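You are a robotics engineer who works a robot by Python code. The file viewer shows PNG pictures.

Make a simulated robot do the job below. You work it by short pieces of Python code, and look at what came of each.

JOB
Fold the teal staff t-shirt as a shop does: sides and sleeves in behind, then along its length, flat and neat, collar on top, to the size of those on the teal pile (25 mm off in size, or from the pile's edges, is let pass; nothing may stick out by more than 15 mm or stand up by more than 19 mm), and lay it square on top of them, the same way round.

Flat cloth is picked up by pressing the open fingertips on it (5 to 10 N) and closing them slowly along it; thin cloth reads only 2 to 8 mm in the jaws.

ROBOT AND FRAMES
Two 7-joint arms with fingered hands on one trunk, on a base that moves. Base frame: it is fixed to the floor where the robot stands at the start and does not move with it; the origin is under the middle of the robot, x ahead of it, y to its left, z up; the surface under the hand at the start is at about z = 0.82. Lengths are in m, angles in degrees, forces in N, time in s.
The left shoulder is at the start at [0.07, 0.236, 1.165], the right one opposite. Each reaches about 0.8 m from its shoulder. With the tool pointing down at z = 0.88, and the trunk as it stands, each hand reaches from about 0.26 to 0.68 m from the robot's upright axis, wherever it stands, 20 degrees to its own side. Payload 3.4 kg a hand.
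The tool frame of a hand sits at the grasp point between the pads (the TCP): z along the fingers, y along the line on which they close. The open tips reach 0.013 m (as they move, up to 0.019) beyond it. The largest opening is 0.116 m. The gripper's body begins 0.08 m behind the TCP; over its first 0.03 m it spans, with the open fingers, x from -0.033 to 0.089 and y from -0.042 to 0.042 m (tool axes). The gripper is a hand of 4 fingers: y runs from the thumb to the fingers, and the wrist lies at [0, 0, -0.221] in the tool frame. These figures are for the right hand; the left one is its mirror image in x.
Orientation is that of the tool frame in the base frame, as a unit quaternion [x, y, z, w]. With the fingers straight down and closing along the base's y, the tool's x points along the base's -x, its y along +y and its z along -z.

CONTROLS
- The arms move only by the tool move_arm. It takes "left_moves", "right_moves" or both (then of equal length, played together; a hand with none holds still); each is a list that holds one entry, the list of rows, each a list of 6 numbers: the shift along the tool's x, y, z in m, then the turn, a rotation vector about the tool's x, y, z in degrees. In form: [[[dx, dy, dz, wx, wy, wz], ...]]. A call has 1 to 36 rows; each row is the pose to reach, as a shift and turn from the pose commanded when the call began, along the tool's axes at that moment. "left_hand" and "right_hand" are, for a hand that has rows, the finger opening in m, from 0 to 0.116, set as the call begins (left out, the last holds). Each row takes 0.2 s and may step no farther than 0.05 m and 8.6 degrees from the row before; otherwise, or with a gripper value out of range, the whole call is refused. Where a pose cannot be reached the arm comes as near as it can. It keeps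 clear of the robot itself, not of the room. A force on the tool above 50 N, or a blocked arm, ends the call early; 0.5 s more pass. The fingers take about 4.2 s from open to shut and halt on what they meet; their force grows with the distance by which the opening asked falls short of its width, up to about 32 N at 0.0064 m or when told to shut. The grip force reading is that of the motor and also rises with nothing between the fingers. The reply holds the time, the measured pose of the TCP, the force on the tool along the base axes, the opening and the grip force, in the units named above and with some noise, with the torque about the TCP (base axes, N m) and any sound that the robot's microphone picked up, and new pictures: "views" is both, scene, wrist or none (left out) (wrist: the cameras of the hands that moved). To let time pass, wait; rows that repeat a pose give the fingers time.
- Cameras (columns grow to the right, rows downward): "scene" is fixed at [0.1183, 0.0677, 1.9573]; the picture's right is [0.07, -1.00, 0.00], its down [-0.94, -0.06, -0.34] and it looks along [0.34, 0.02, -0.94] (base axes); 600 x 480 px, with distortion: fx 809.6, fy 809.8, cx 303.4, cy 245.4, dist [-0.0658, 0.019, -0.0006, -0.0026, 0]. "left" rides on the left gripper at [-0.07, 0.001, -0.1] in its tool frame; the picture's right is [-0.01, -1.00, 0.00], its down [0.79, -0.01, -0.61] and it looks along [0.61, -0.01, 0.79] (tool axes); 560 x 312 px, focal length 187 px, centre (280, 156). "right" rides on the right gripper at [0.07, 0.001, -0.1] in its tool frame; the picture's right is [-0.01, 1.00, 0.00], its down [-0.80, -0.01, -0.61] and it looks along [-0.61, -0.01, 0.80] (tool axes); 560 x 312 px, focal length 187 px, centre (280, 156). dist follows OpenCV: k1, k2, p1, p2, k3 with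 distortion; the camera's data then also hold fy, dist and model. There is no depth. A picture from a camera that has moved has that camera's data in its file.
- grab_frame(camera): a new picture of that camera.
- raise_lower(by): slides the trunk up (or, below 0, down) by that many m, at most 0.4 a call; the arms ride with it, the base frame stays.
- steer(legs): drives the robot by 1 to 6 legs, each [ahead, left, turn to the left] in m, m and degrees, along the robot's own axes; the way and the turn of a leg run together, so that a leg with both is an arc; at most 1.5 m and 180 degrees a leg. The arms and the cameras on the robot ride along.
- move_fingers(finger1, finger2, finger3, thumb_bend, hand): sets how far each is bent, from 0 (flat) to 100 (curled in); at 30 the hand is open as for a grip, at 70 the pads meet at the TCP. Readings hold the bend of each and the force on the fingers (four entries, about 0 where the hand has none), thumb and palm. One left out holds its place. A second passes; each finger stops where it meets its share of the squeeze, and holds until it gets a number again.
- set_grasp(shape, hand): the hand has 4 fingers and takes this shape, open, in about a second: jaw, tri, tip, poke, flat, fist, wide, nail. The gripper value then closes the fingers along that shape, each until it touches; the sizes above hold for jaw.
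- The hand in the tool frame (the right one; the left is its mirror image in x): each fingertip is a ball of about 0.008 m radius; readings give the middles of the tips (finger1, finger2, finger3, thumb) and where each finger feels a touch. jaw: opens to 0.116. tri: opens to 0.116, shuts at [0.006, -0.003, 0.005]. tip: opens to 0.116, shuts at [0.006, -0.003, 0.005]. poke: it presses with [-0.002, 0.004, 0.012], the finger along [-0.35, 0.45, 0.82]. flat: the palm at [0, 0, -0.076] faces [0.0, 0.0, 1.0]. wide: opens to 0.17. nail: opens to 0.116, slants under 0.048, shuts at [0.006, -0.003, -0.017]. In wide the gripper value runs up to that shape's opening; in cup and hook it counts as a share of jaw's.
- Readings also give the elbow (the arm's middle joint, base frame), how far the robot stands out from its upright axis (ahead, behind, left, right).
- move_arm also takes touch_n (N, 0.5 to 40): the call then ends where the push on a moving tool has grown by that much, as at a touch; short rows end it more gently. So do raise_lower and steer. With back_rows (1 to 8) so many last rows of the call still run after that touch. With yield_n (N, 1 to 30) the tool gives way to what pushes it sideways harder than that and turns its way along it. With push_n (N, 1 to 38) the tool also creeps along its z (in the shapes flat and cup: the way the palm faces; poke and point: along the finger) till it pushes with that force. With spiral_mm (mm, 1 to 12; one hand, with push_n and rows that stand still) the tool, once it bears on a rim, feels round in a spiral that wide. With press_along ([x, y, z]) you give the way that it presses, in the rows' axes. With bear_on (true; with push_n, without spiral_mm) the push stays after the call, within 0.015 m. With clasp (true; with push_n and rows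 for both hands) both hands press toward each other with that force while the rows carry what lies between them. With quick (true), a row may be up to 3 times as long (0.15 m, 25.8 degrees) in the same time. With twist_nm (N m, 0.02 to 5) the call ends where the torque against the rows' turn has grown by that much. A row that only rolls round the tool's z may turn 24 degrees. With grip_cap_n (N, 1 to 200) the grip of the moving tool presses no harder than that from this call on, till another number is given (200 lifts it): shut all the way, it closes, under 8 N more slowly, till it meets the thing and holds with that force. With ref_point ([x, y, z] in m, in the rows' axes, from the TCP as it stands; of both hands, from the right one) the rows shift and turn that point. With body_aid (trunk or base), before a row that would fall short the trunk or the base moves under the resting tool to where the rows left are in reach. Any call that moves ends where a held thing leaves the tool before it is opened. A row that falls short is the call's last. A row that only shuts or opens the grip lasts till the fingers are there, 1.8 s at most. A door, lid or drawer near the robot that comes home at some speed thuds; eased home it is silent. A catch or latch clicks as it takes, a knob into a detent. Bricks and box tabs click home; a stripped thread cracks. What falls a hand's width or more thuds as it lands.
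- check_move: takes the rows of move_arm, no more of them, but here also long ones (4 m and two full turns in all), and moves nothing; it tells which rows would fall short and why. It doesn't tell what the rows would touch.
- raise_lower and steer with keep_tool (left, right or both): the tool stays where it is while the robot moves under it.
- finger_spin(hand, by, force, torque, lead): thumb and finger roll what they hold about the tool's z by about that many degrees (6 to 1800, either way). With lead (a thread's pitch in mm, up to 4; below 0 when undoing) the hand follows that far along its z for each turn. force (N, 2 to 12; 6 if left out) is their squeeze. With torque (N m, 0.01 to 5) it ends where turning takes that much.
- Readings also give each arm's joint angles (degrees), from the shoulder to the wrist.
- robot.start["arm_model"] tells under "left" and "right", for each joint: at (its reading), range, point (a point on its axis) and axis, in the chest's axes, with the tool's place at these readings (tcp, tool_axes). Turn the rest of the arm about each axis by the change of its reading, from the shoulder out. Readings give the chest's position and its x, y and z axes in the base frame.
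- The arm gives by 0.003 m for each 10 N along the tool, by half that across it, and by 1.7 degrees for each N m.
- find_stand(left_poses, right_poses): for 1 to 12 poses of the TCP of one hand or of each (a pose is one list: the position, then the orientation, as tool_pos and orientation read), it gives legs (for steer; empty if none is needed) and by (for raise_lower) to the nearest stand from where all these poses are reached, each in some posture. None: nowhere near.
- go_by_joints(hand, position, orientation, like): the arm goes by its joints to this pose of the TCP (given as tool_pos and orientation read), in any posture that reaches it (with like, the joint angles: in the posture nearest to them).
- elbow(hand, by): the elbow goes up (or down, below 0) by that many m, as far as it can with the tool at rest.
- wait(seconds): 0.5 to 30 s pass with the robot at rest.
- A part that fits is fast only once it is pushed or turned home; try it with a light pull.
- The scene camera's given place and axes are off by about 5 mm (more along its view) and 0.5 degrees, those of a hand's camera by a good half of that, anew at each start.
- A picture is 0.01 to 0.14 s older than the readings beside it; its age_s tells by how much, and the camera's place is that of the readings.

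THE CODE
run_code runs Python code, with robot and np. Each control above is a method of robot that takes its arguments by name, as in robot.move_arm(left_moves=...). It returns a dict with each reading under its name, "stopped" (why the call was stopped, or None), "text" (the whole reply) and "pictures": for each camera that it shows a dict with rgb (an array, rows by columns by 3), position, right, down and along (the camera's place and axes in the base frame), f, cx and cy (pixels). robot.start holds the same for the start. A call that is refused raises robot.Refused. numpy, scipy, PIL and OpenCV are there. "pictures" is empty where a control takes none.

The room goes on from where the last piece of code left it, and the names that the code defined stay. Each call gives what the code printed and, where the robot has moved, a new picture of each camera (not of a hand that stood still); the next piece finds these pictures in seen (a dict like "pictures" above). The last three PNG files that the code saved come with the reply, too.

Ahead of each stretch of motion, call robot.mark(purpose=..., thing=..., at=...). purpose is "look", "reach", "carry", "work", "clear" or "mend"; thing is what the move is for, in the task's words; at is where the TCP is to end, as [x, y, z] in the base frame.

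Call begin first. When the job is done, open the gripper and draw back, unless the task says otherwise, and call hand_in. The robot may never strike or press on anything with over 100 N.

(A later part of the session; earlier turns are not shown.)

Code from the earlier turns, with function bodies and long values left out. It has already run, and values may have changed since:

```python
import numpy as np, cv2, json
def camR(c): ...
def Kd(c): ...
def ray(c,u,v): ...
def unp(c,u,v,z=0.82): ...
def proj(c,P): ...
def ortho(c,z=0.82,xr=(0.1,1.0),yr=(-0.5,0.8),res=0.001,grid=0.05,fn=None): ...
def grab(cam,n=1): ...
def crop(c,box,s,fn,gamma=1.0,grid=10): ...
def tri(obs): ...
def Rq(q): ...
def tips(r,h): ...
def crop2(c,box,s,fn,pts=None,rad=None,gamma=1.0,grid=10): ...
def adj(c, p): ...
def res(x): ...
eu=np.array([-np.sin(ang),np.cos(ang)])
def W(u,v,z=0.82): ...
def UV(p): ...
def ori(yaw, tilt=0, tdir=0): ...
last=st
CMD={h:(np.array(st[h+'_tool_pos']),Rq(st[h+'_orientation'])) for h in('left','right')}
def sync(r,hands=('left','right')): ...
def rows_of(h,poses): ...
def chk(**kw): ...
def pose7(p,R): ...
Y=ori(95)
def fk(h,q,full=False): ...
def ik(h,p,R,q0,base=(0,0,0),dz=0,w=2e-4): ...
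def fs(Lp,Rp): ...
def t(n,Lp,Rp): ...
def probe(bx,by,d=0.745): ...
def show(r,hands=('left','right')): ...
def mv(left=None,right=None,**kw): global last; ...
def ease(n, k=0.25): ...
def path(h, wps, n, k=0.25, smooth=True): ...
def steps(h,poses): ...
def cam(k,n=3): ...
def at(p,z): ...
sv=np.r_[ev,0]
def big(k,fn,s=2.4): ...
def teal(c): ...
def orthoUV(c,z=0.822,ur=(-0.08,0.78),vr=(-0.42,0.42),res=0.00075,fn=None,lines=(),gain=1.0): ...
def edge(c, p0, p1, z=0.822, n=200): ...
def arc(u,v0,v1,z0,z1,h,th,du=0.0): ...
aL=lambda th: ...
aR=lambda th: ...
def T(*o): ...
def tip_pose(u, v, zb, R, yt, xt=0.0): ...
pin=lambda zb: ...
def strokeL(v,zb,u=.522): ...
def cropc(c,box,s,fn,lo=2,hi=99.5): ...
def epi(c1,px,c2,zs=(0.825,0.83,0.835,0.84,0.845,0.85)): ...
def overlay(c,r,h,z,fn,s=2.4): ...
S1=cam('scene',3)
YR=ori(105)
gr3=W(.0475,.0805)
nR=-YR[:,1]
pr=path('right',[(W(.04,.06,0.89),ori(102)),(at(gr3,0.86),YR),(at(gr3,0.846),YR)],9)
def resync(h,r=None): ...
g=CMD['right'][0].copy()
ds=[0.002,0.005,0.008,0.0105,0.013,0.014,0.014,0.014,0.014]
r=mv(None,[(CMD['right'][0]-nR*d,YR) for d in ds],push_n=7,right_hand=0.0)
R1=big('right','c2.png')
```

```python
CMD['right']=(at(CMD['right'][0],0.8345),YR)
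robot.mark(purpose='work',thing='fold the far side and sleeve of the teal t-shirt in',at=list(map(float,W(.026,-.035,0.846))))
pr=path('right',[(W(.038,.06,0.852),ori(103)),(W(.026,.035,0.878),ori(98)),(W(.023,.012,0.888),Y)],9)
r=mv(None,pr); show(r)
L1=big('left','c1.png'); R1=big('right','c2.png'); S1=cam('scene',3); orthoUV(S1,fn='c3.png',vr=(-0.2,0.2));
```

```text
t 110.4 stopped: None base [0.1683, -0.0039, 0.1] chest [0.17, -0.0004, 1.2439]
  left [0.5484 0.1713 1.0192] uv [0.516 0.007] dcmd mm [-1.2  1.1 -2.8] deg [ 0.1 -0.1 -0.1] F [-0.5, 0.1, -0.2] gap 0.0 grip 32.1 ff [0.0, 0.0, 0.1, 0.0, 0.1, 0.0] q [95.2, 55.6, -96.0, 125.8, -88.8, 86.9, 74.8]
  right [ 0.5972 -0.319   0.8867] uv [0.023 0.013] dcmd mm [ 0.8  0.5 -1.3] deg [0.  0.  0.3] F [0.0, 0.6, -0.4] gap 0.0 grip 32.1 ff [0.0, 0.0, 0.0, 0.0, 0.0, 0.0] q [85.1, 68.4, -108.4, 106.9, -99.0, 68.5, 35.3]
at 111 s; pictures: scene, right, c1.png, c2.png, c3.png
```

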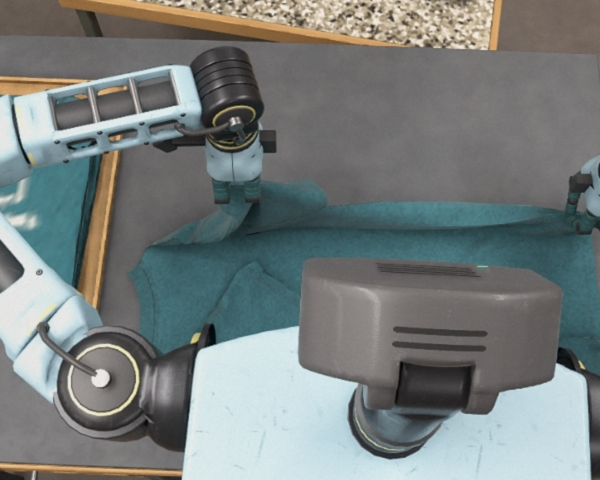

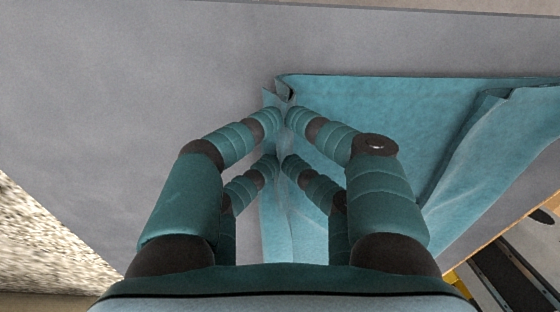

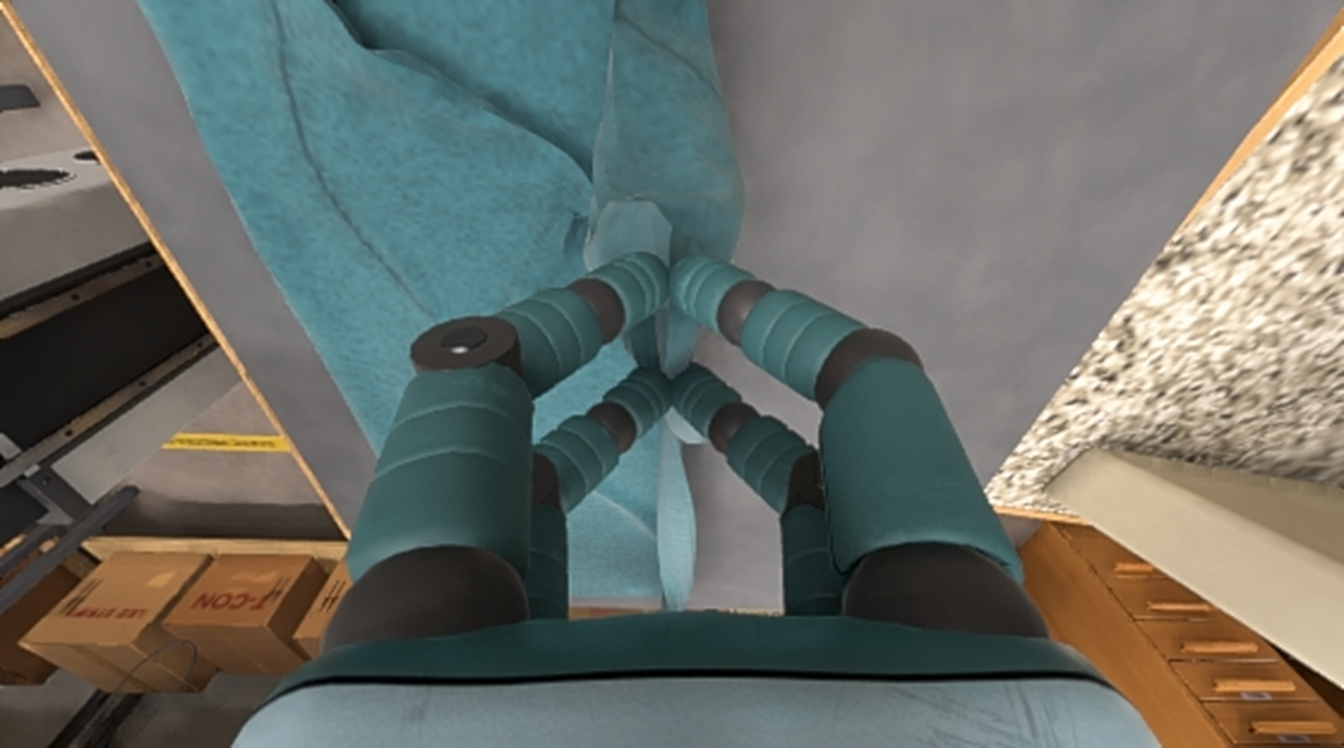

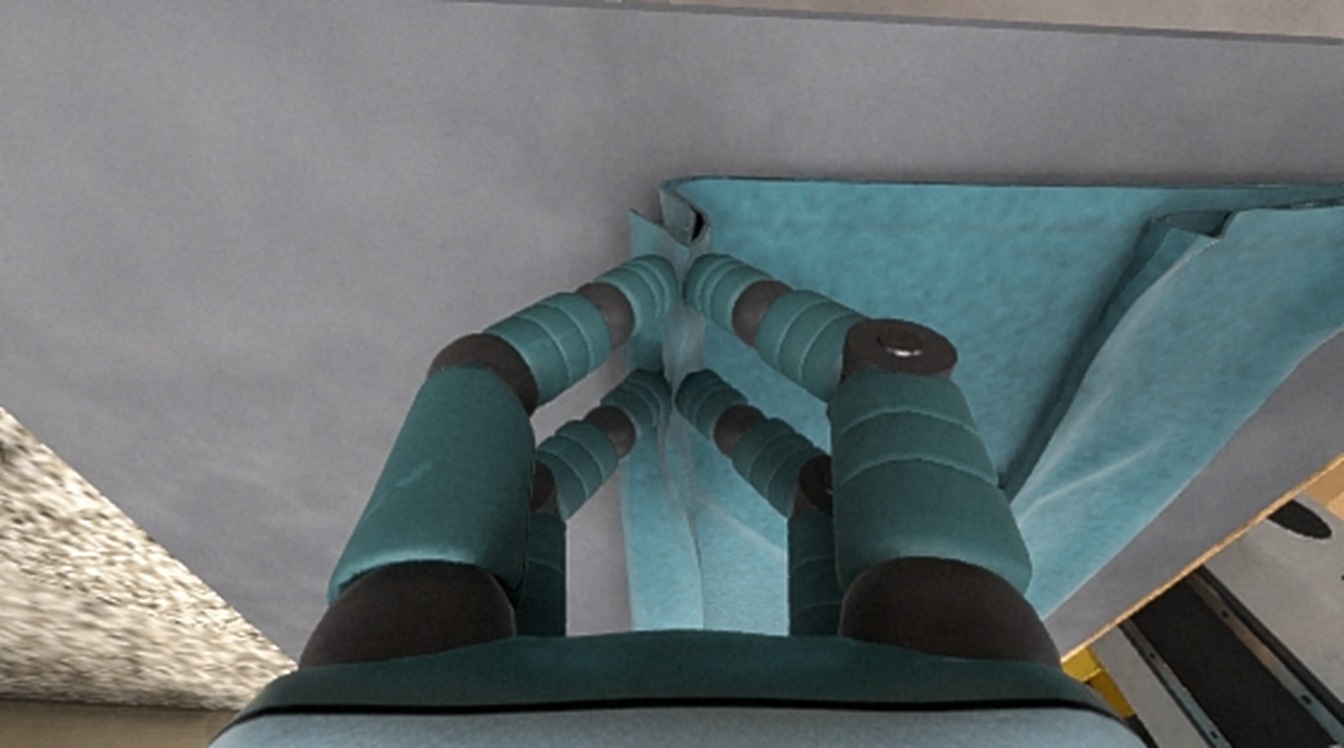

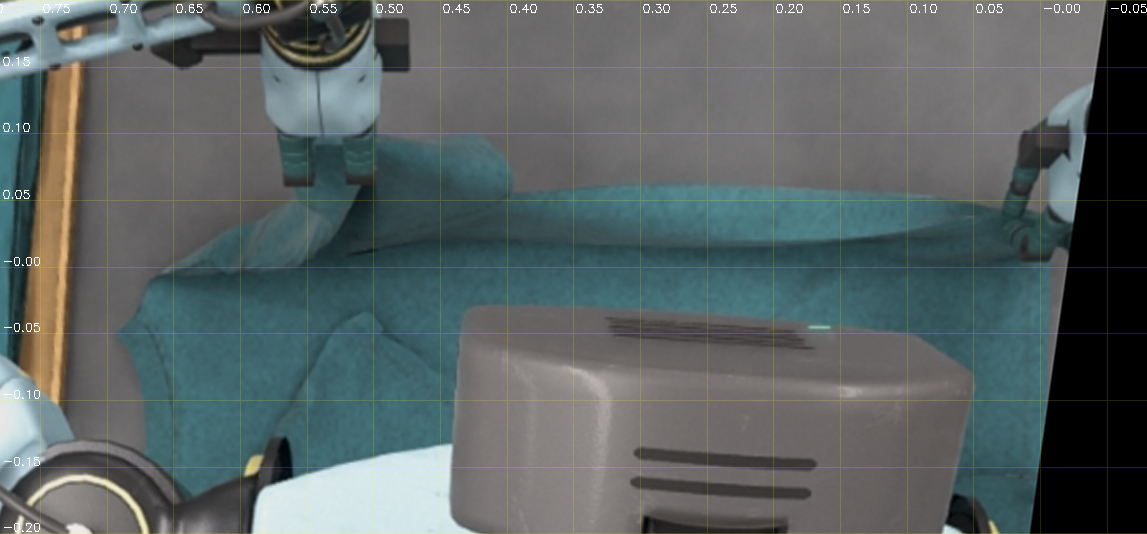

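```python
r=robot.steer(legs=[[-0.135,0,0]],keep_tool='both'); last=r; show(r); print(r['text'].split('\n')[-2:])
resync('left'); resync('right')
S1=cam('scene',3); orthoUV(S1,fn='c3.png',vr=(-0.33,0.2));
YE=ori(124)
n=20
pl=path('left',[(W(.520,-.018,1.016),ori(98)),(W(.521,-.09,0.938),ori(111)),(W(.516,-.160,0.858),YE)],n,0.2)
pr=path('right',[(W(.022,-.008,0.884),Y),(W(.022,-.022,0.866),Y),(W(.024,-.034,0.850),Y)],n,0.2)
chk(left=pl+[(W(.516,-.2,0.85),YE)],right=pr+[(W(.024,-.07,0.847),Y)]);
```

```text
t 114.1 stopped: None base [0.0283, 0.0021, 0.2] chest [0.0358, -0.0006, 1.2441]
  left [0.5481 0.1719 1.0187] uv [0.517 0.007] dcmd mm [-1.5  1.7 -3.3] deg [ 0.1 -0.1 -0.1] F [-0.8, -0.4, -0.8] gap 0.0 grip 32.3 ff [0.0, 0.0, 0.0, 0.0, 0.1, 0.0] q [92.9, 39.5, -94.1, 90.5, -88.1, 87.5, 55.8]
  right [ 0.5969 -0.3183  0.8863] uv [0.024 0.013] dcmd mm [ 0.5  1.2 -1.7] deg [ 0.1 -0.2 -0.1] F [-0.4, 0.3, 0.0] gap 0.0 grip 31.9 ff [0.0, 0.0, 0.1, 0.0, 0.1, 0.0] q [82.6, 43.6, -103.7, 66.3, -87.4, 70.2, 18.1]
['chest position: [0.0358, -0.0006, 1.2441]', 'chest axes: [[1.0, 0.0029, -0.004], [-0.0029, 1.0, 0.0003], [0.004, -0.0003, 1.0]]']
every row is in reach
left fingertips at the last pose, as now bent (base frame): [[0.324, 0.164, 0.845], [0.346, 0.133, 0.845], [0.357, 0.141, 0.845], [0.337, 0.172, 0.845]]
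right fingertips at the last pose, as now bent (base frame): [[0.506, -0.345, 0.842], [0.504, -0.307, 0.842], [0.52, -0.306, 0.841], [0.521, -0.343, 0.842]]
at 115 s; pictures: scene, c3.png
```

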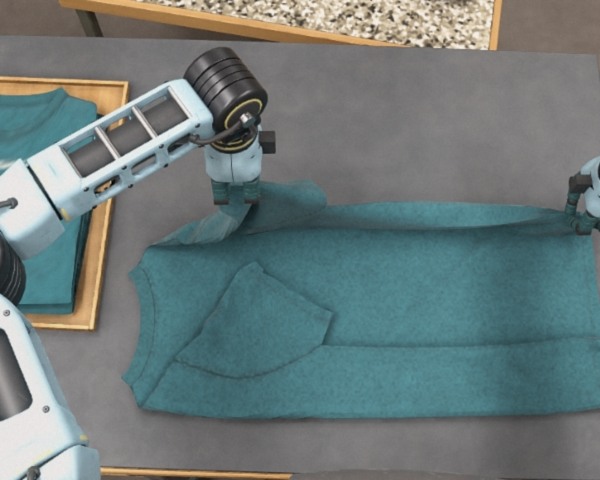

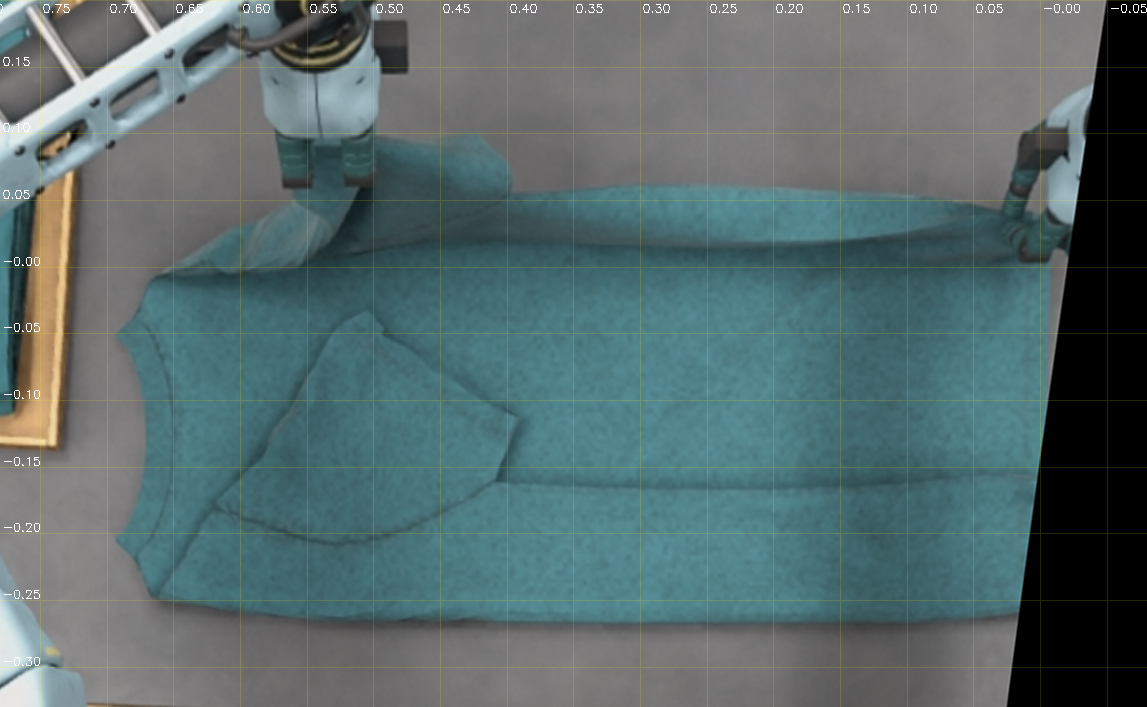

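```python
pl=path('left',[(W(.523,-.016,1.014),ori(98)),(W(.526,-.088,0.938),ori(111)),(W(.523,-.158,0.858),YE)],n,0.2)
r=mv(pl,pr); show(r)
S1=cam('scene',3); orthoUV(S1,fn='c3.png',vr=(-0.33,0.12)); L1=big('left','c1.png'); R1=big('right','c2.png')
US=(0.03,0.1,0.2,0.3,0.38,0.45,0.55,0.6,0.65)
print([float(edge(S1,(u,-0.32),(u,-0.2),0.825)[1]) for u in US])
print([float(edge(S1,(u,0.07),(u,-0.03),0.827)[1]) for u in US])
```

```text
t 119.0 stopped: None base [0.0283, 0.0021, 0.2] chest [0.0343, -0.0005, 1.2432]
  left [0.3824 0.1643 0.8584] uv [ 0.524 -0.159] dcmd mm [-1.1  0.6  0.4] deg [ 0.1 -0.1  0.1] F [-0.2, -0.3, -0.6] gap 0.0 grip 32.7 ff [0.0, 0.0, 0.1, 0.1, 0.0, 0.0] q [75.6, 51.3, -107.0, 122.0, -113.8, 71.8, 109.8]
  right [ 0.55   -0.3223  0.8504] uv [ 0.024 -0.035] dcmd mm [-0.5  0.3  0.4] deg [ 0.2 -0.3 -0.1] F [0.4, 0.2, 0.2] gap 0.0 grip 32.1 ff [0.0, 0.0, 0.0, 0.1, 0.1, 0.1] q [79.7, 51.0, -105.9, 78.5, -92.1, 64.9, 24.1]
[-0.2603, -0.2657, -0.2663, -0.2669, -0.2663, -0.2639, -0.2633, -0.2573, -0.2494]
[0.0022, 0.0042, 0.0092, 0.0097, 0.0092, 0.0077, 0.0077, 0.0047, -0.0059]
at 119 s; pictures: scene, right, left, c3.png, c1.png, c2.png
```

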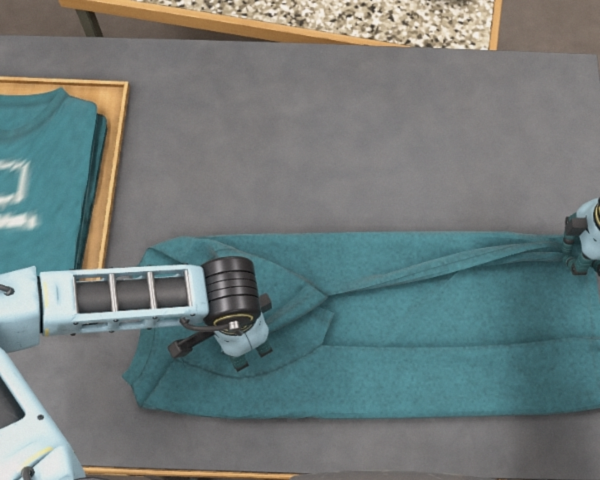

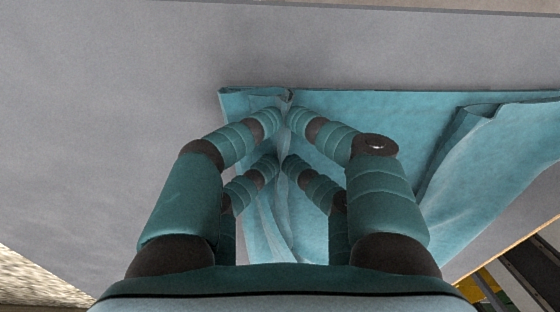

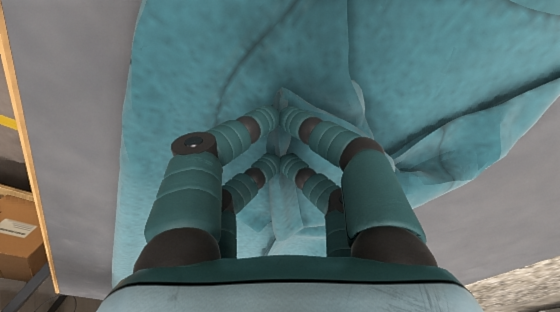

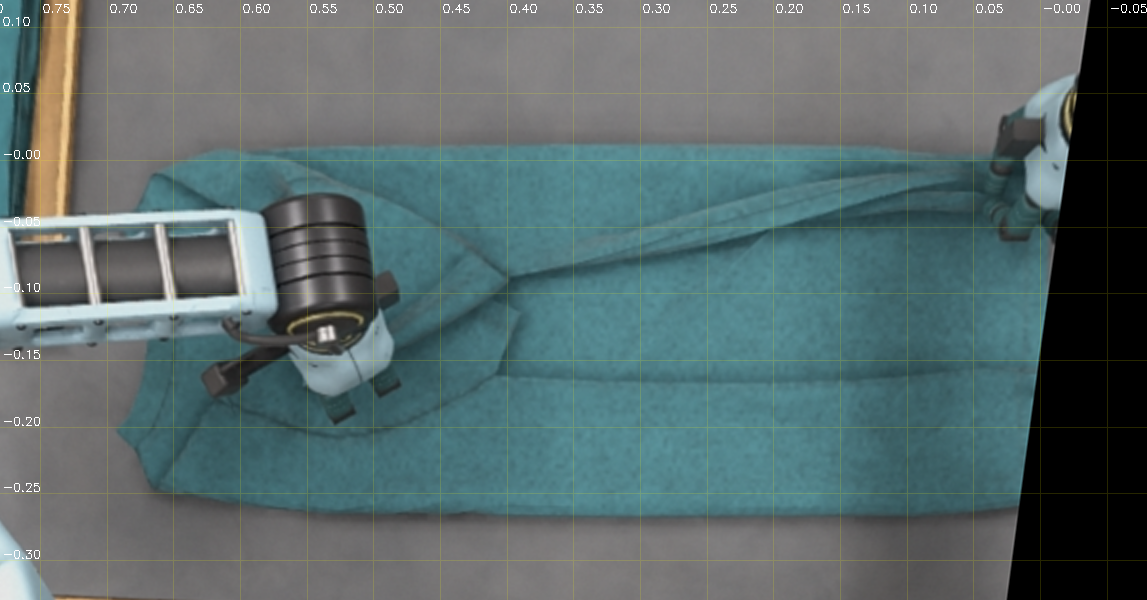

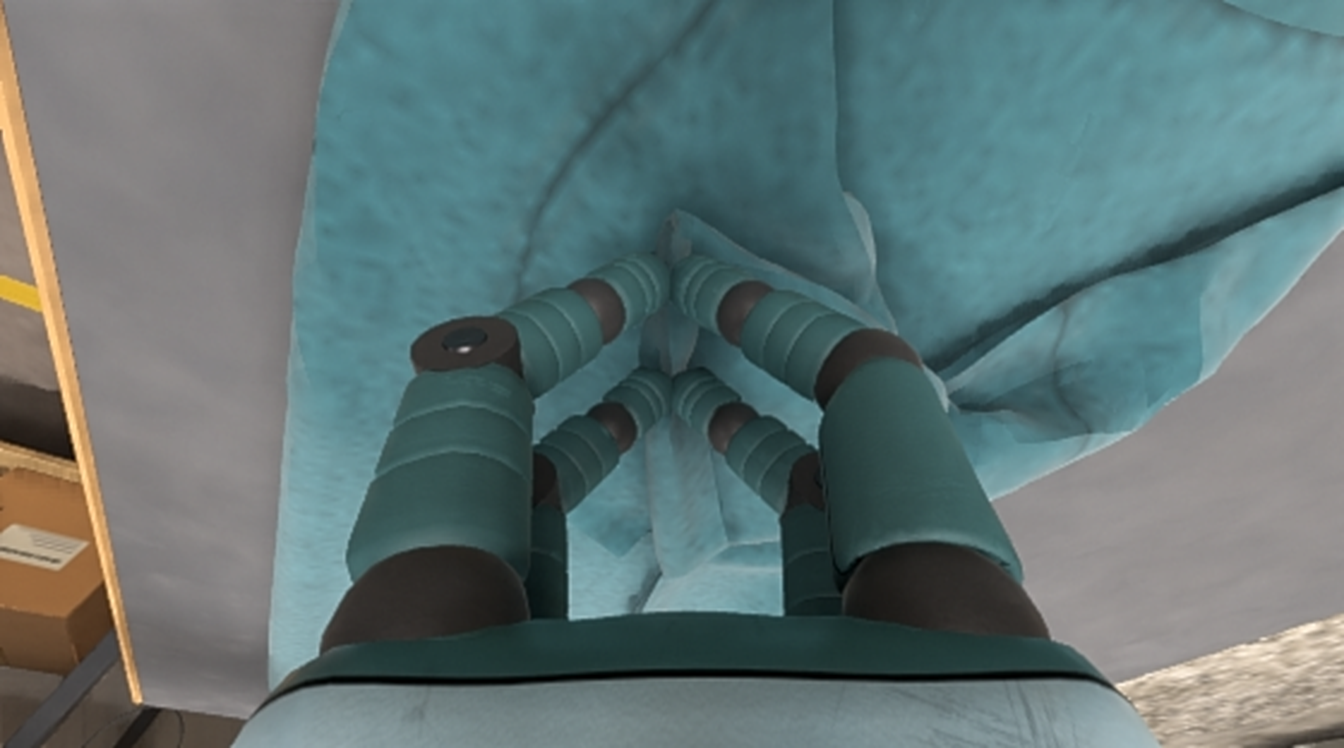

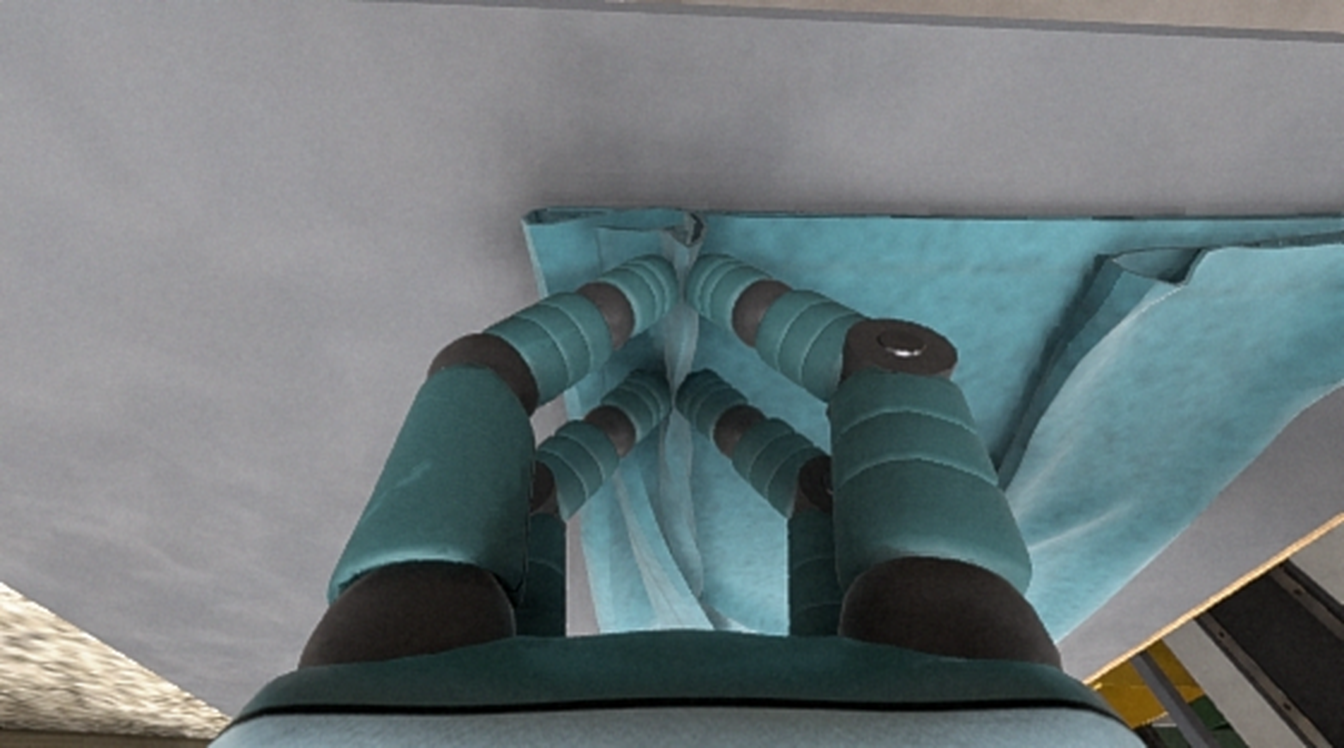

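```python
L1=cam('left',4); S1=cam('scene',6)
cropc(L1,(260,40,560,280),4,'c1.png'); cropc(S1,(110,215,420,400),4,'c2.png')
orthoUV(L1,0.83,(0.36,0.72),(-0.28,0.05),0.0004,'c3.png',gain=1.6);
```

```text
at 119 s; pictures: c1.png, c2.png, c3.png
```

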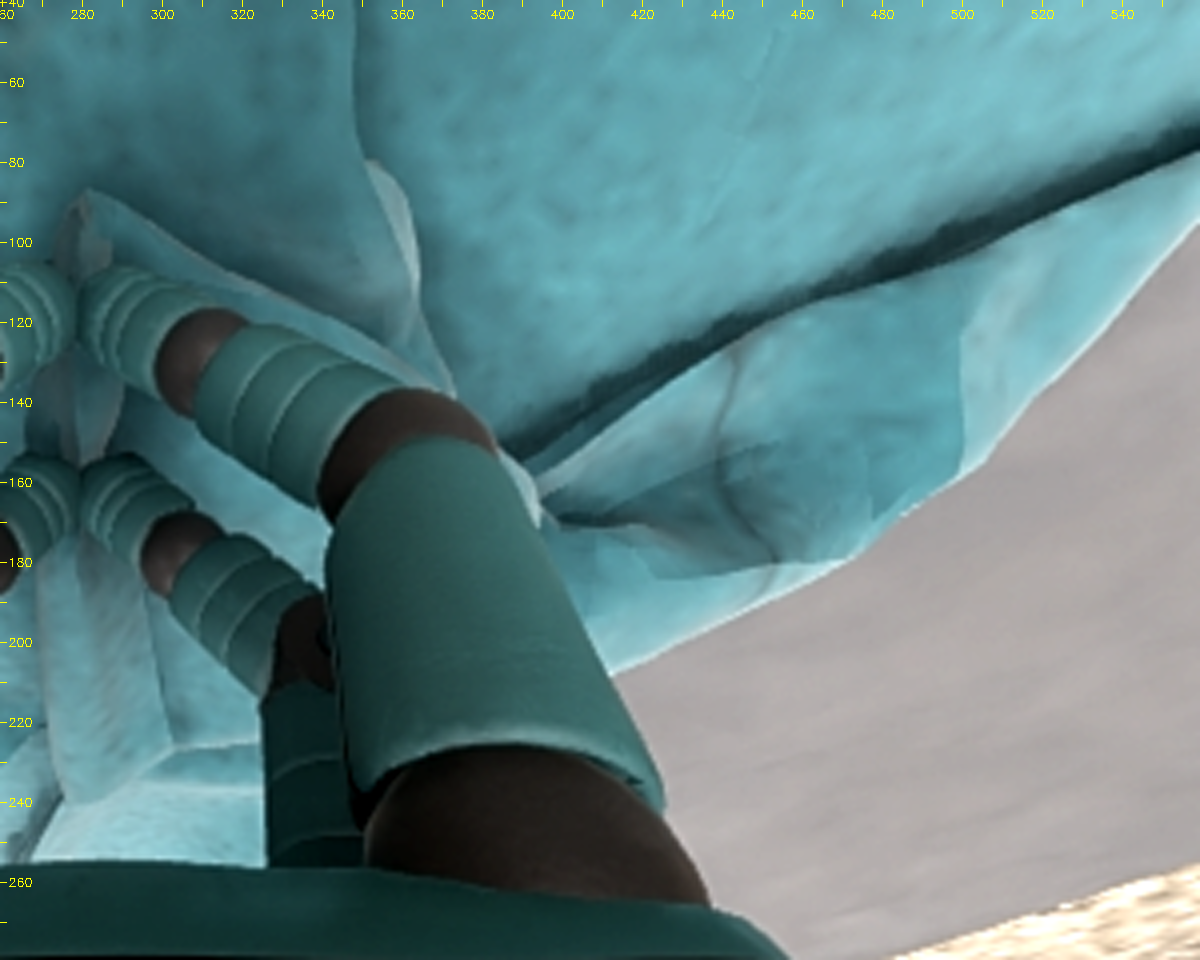

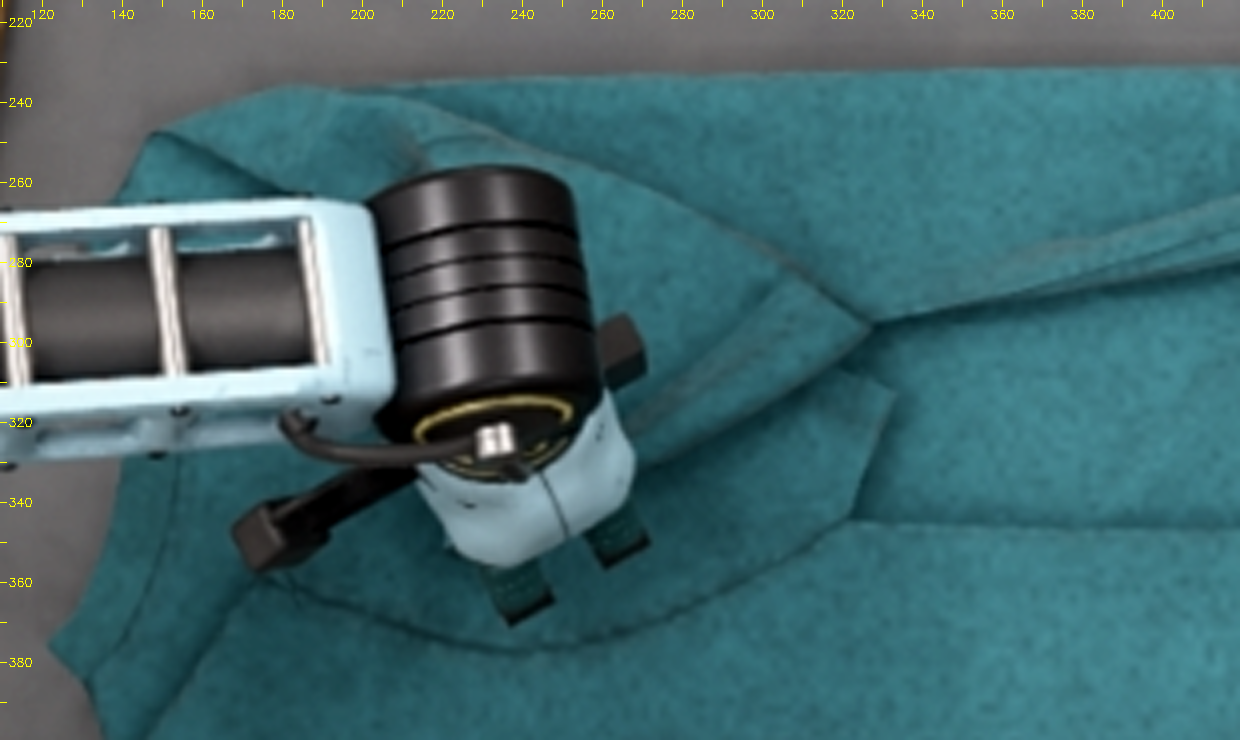

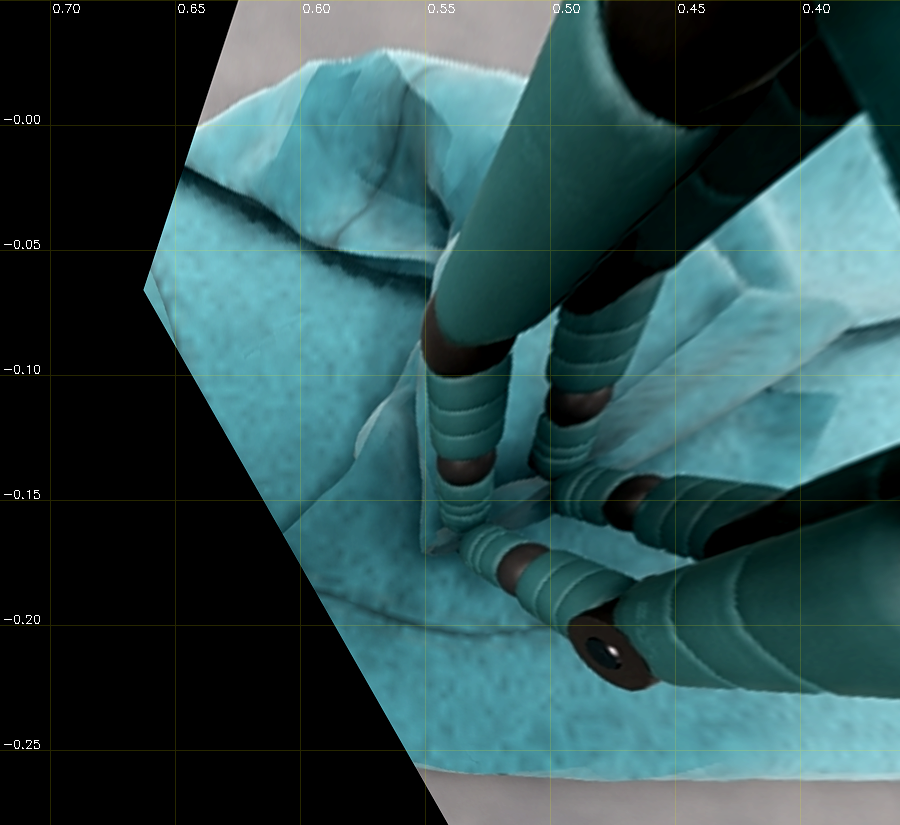

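```python
pl=path('left',[(W(.527,-.18,0.855),ori(126)),(W(.527,-.197,0.852),ori(127))],8)
pr=path('right',[(W(.027,-.035,0.848),Y)],8)
r=mv(pl,pr); show(r)
S1=cam('scene',4); cropc(S1,(110,215,420,400),4,'c2.png'); L1=cam('left',3); orthoUV(L1,0.83,(0.36,0.72),(-0.28,0.05),0.0004,'c3.png',gain=1.6)
print([float(edge(S1,(u,-0.32),(u,-0.2),0.825)[1]) for u in US])
print([float(edge(S1,(u,0.07),(u,-0.03),0.827)[1]) for u in US])
```

```text
t 121.3 stopped: None base [0.0283, 0.0021, 0.2] chest [0.0342, -0.0006, 1.2432]
  left [0.3436 0.1642 0.852 ] uv [ 0.527 -0.198] dcmd mm [-0.7 -0.1  0. ] deg [ 0.2 -0.1 -0.3] F [0.6, -0.1, 0.1] gap 0.0 grip 32.1 ff [0.0, 0.0, 0.0, 0.0, 0.1, 0.0] q [72.8, 53.8, -108.6, 128.7, -119.7, 72.5, 118.0]
  right [ 0.5489 -0.3194  0.8481] uv [ 0.027 -0.035] dcmd mm [-0.4  0.3  0.1] deg [ 0.2 -0.3 -0.1] F [-0.1, 0.2, 0.3] gap 0.0 grip 31.7 ff [0.1, 0.1, 0.0, 0.0, 0.0, 0.0] q [79.4, 50.8, -105.9, 78.7, -92.3, 64.7, 24.6]
[-0.2603, -0.2657, -0.2657, -0.2669, -0.2663, -0.2645, -0.2639, -0.317, -0.2494]
[0.0288, 0.0027, 0.0017, -0.0029, -0.0069, -0.0054, -0.0044, -0.0064, -0.0129]
at 126 s; pictures: scene, right, left, c2.png, c3.png
```

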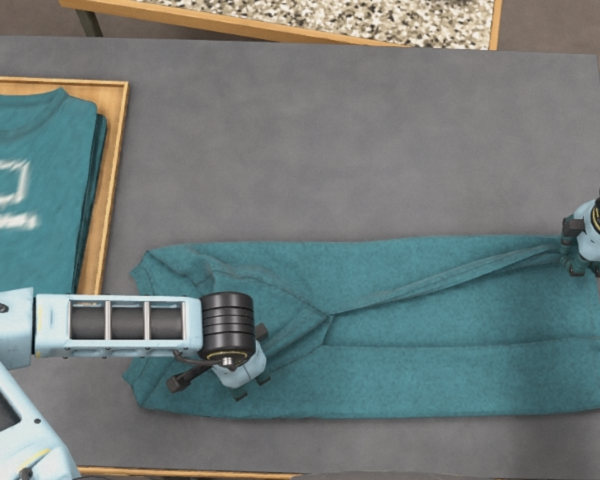

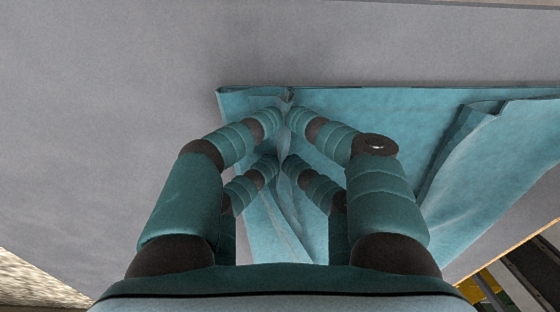

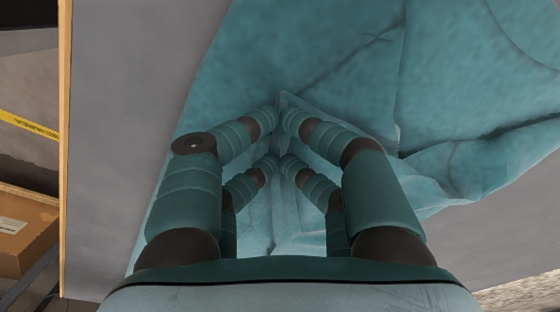

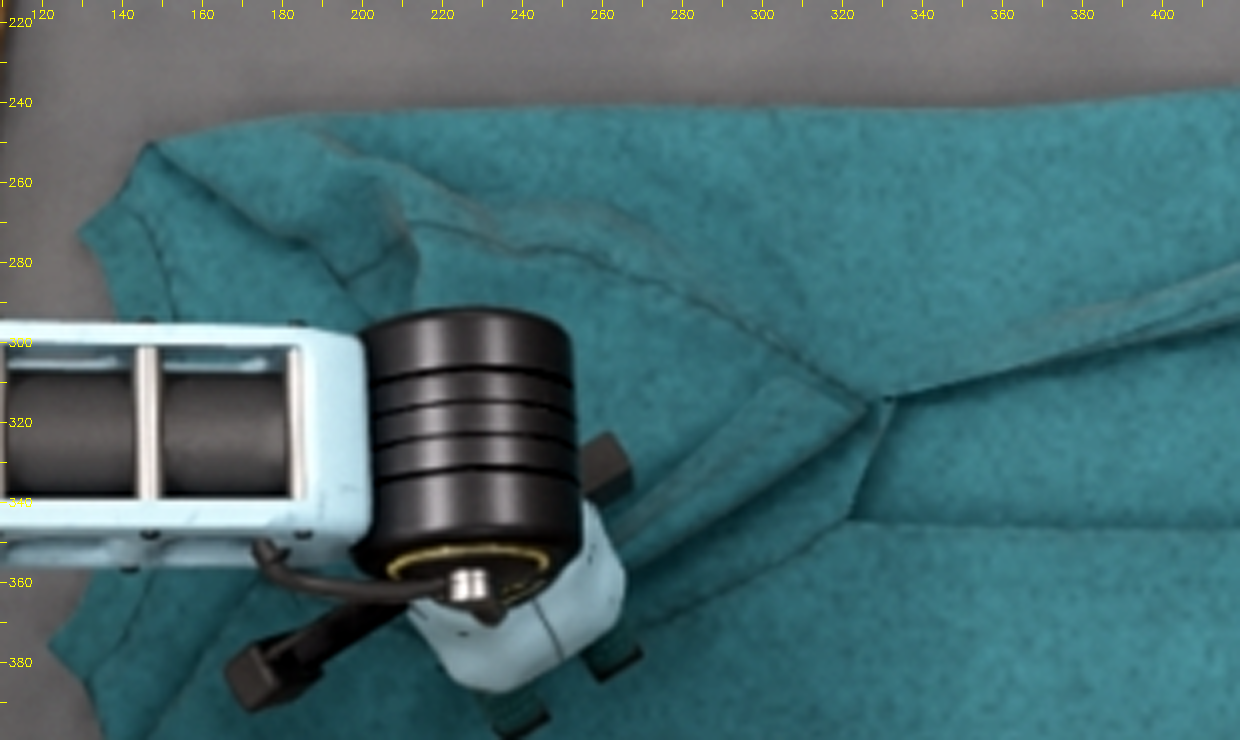

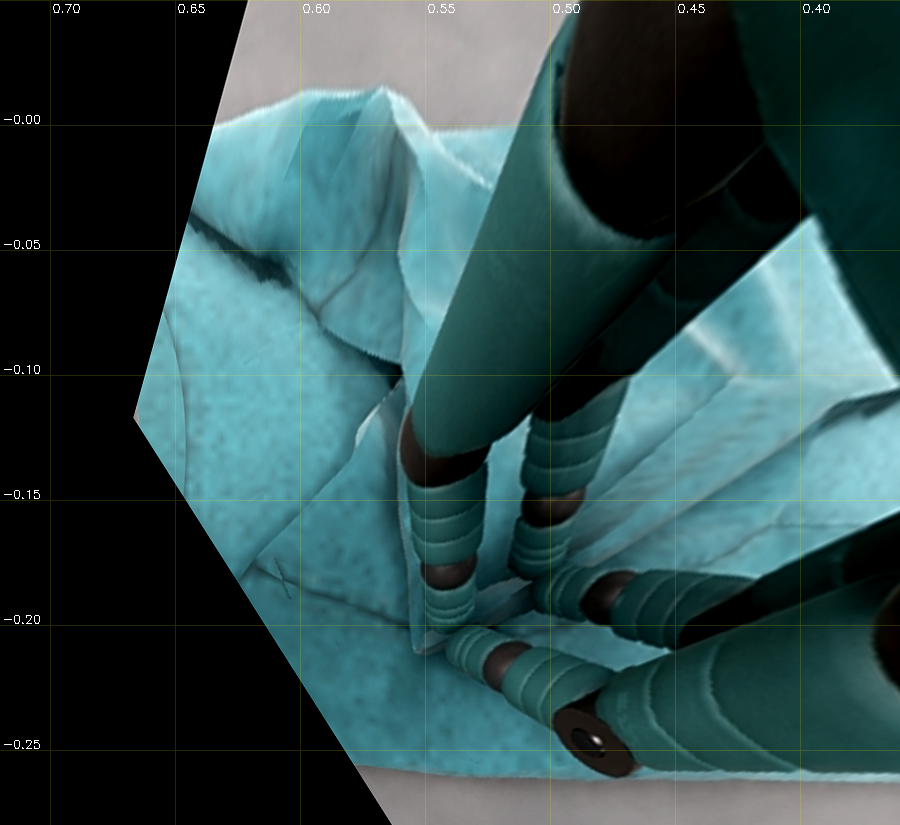

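```python
su=np.r_[eu,0]; sz=np.array([0,0,1.])
def oriS(th,al=32):
    th=np.radians(th); al=np.radians(al)
    d=np.cos(al)*su+np.sin(al)*(np.cos(th)*sv+np.sin(th)*sz)
    x_=-d; z_=-sz-(-sz@x_)*x_; z_/=np.linalg.norm(z_)
    return np.stack([x_,np.cross(z_,x_),z_],1)
robot.mark(purpose='mend',thing='lay the far sleeve of the teal t-shirt again without the pleat',at=list(map(float,W(.515,.022,1.025))))
n=20
pl=path('left',[(W(.522,-.17,0.875),oriS(150)),(W(.517,-.125,0.915),oriS(115)),(W(.514,-.04,0.99),oriS(95)),(W(.513,.022,1.025),oriS(90))],n,0.2)
pr=path('right',[(W(.026,-.022,0.862),Y),(W(.024,0.0,0.88),Y),(W(.022,.022,0.887),Y)],n,0.2)
print(steps('left',pl)); chk(left=pl,right=pr)
r=mv(pl,pr); show(r)
S1=cam('scene',4); cropc(S1,(110,130,600,400),2.6,'c2.png'); L1=big('left','c1.png'); R1=big('right','c3.png')
```

```text
(np.float64(0.023), np.float64(4.9))
every row is in reach
left fingertips at the last pose, as now bent (base frame): [[0.552, 0.187, 1.031], [0.557, 0.155, 1.011], [0.57, 0.157, 1.011], [0.567, 0.188, 1.031]]
right fingertips at the last pose, as now bent (base frame): [[0.597, -0.339, 0.883], [0.596, -0.301, 0.883], [0.612, -0.3, 0.882], [0.612, -0.337, 0.883]]
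t 131.7 stopped: None base [0.0283, 0.0021, 0.2] chest [0.0354, -0.0012, 1.2445]
  left [0.5629 0.1693 1.0254] uv [0.513 0.021] dcmd mm [-0.8 -0.2  0.4] deg [ 0.2 -0.4  0.2] F [-0.5, -0.4, -1.0] gap 0.0 grip 31.9 ff [0.1, 0.1, 0.1, 0.0, 0.1, 0.1] q [99.3, 13.8, -109.9, 71.0, -92.1, 103.9, 59.0]
  right [ 0.6055 -0.3197  0.8877] uv [0.022 0.021] dcmd mm [-1.  -0.   0.7] deg [ 0.2 -0.3 -0.1] F [-0.5, 0.8, -0.1] gap 0.0 grip 32.3 ff [0.0, 0.0, 0.1, 0.0, 0.0, 0.0] q [81.8, 41.8, -102.3, 62.6, -87.4, 71.0, 16.3]
at 132 s; pictures: scene, right, left, c2.png, c1.png, c3.png
```

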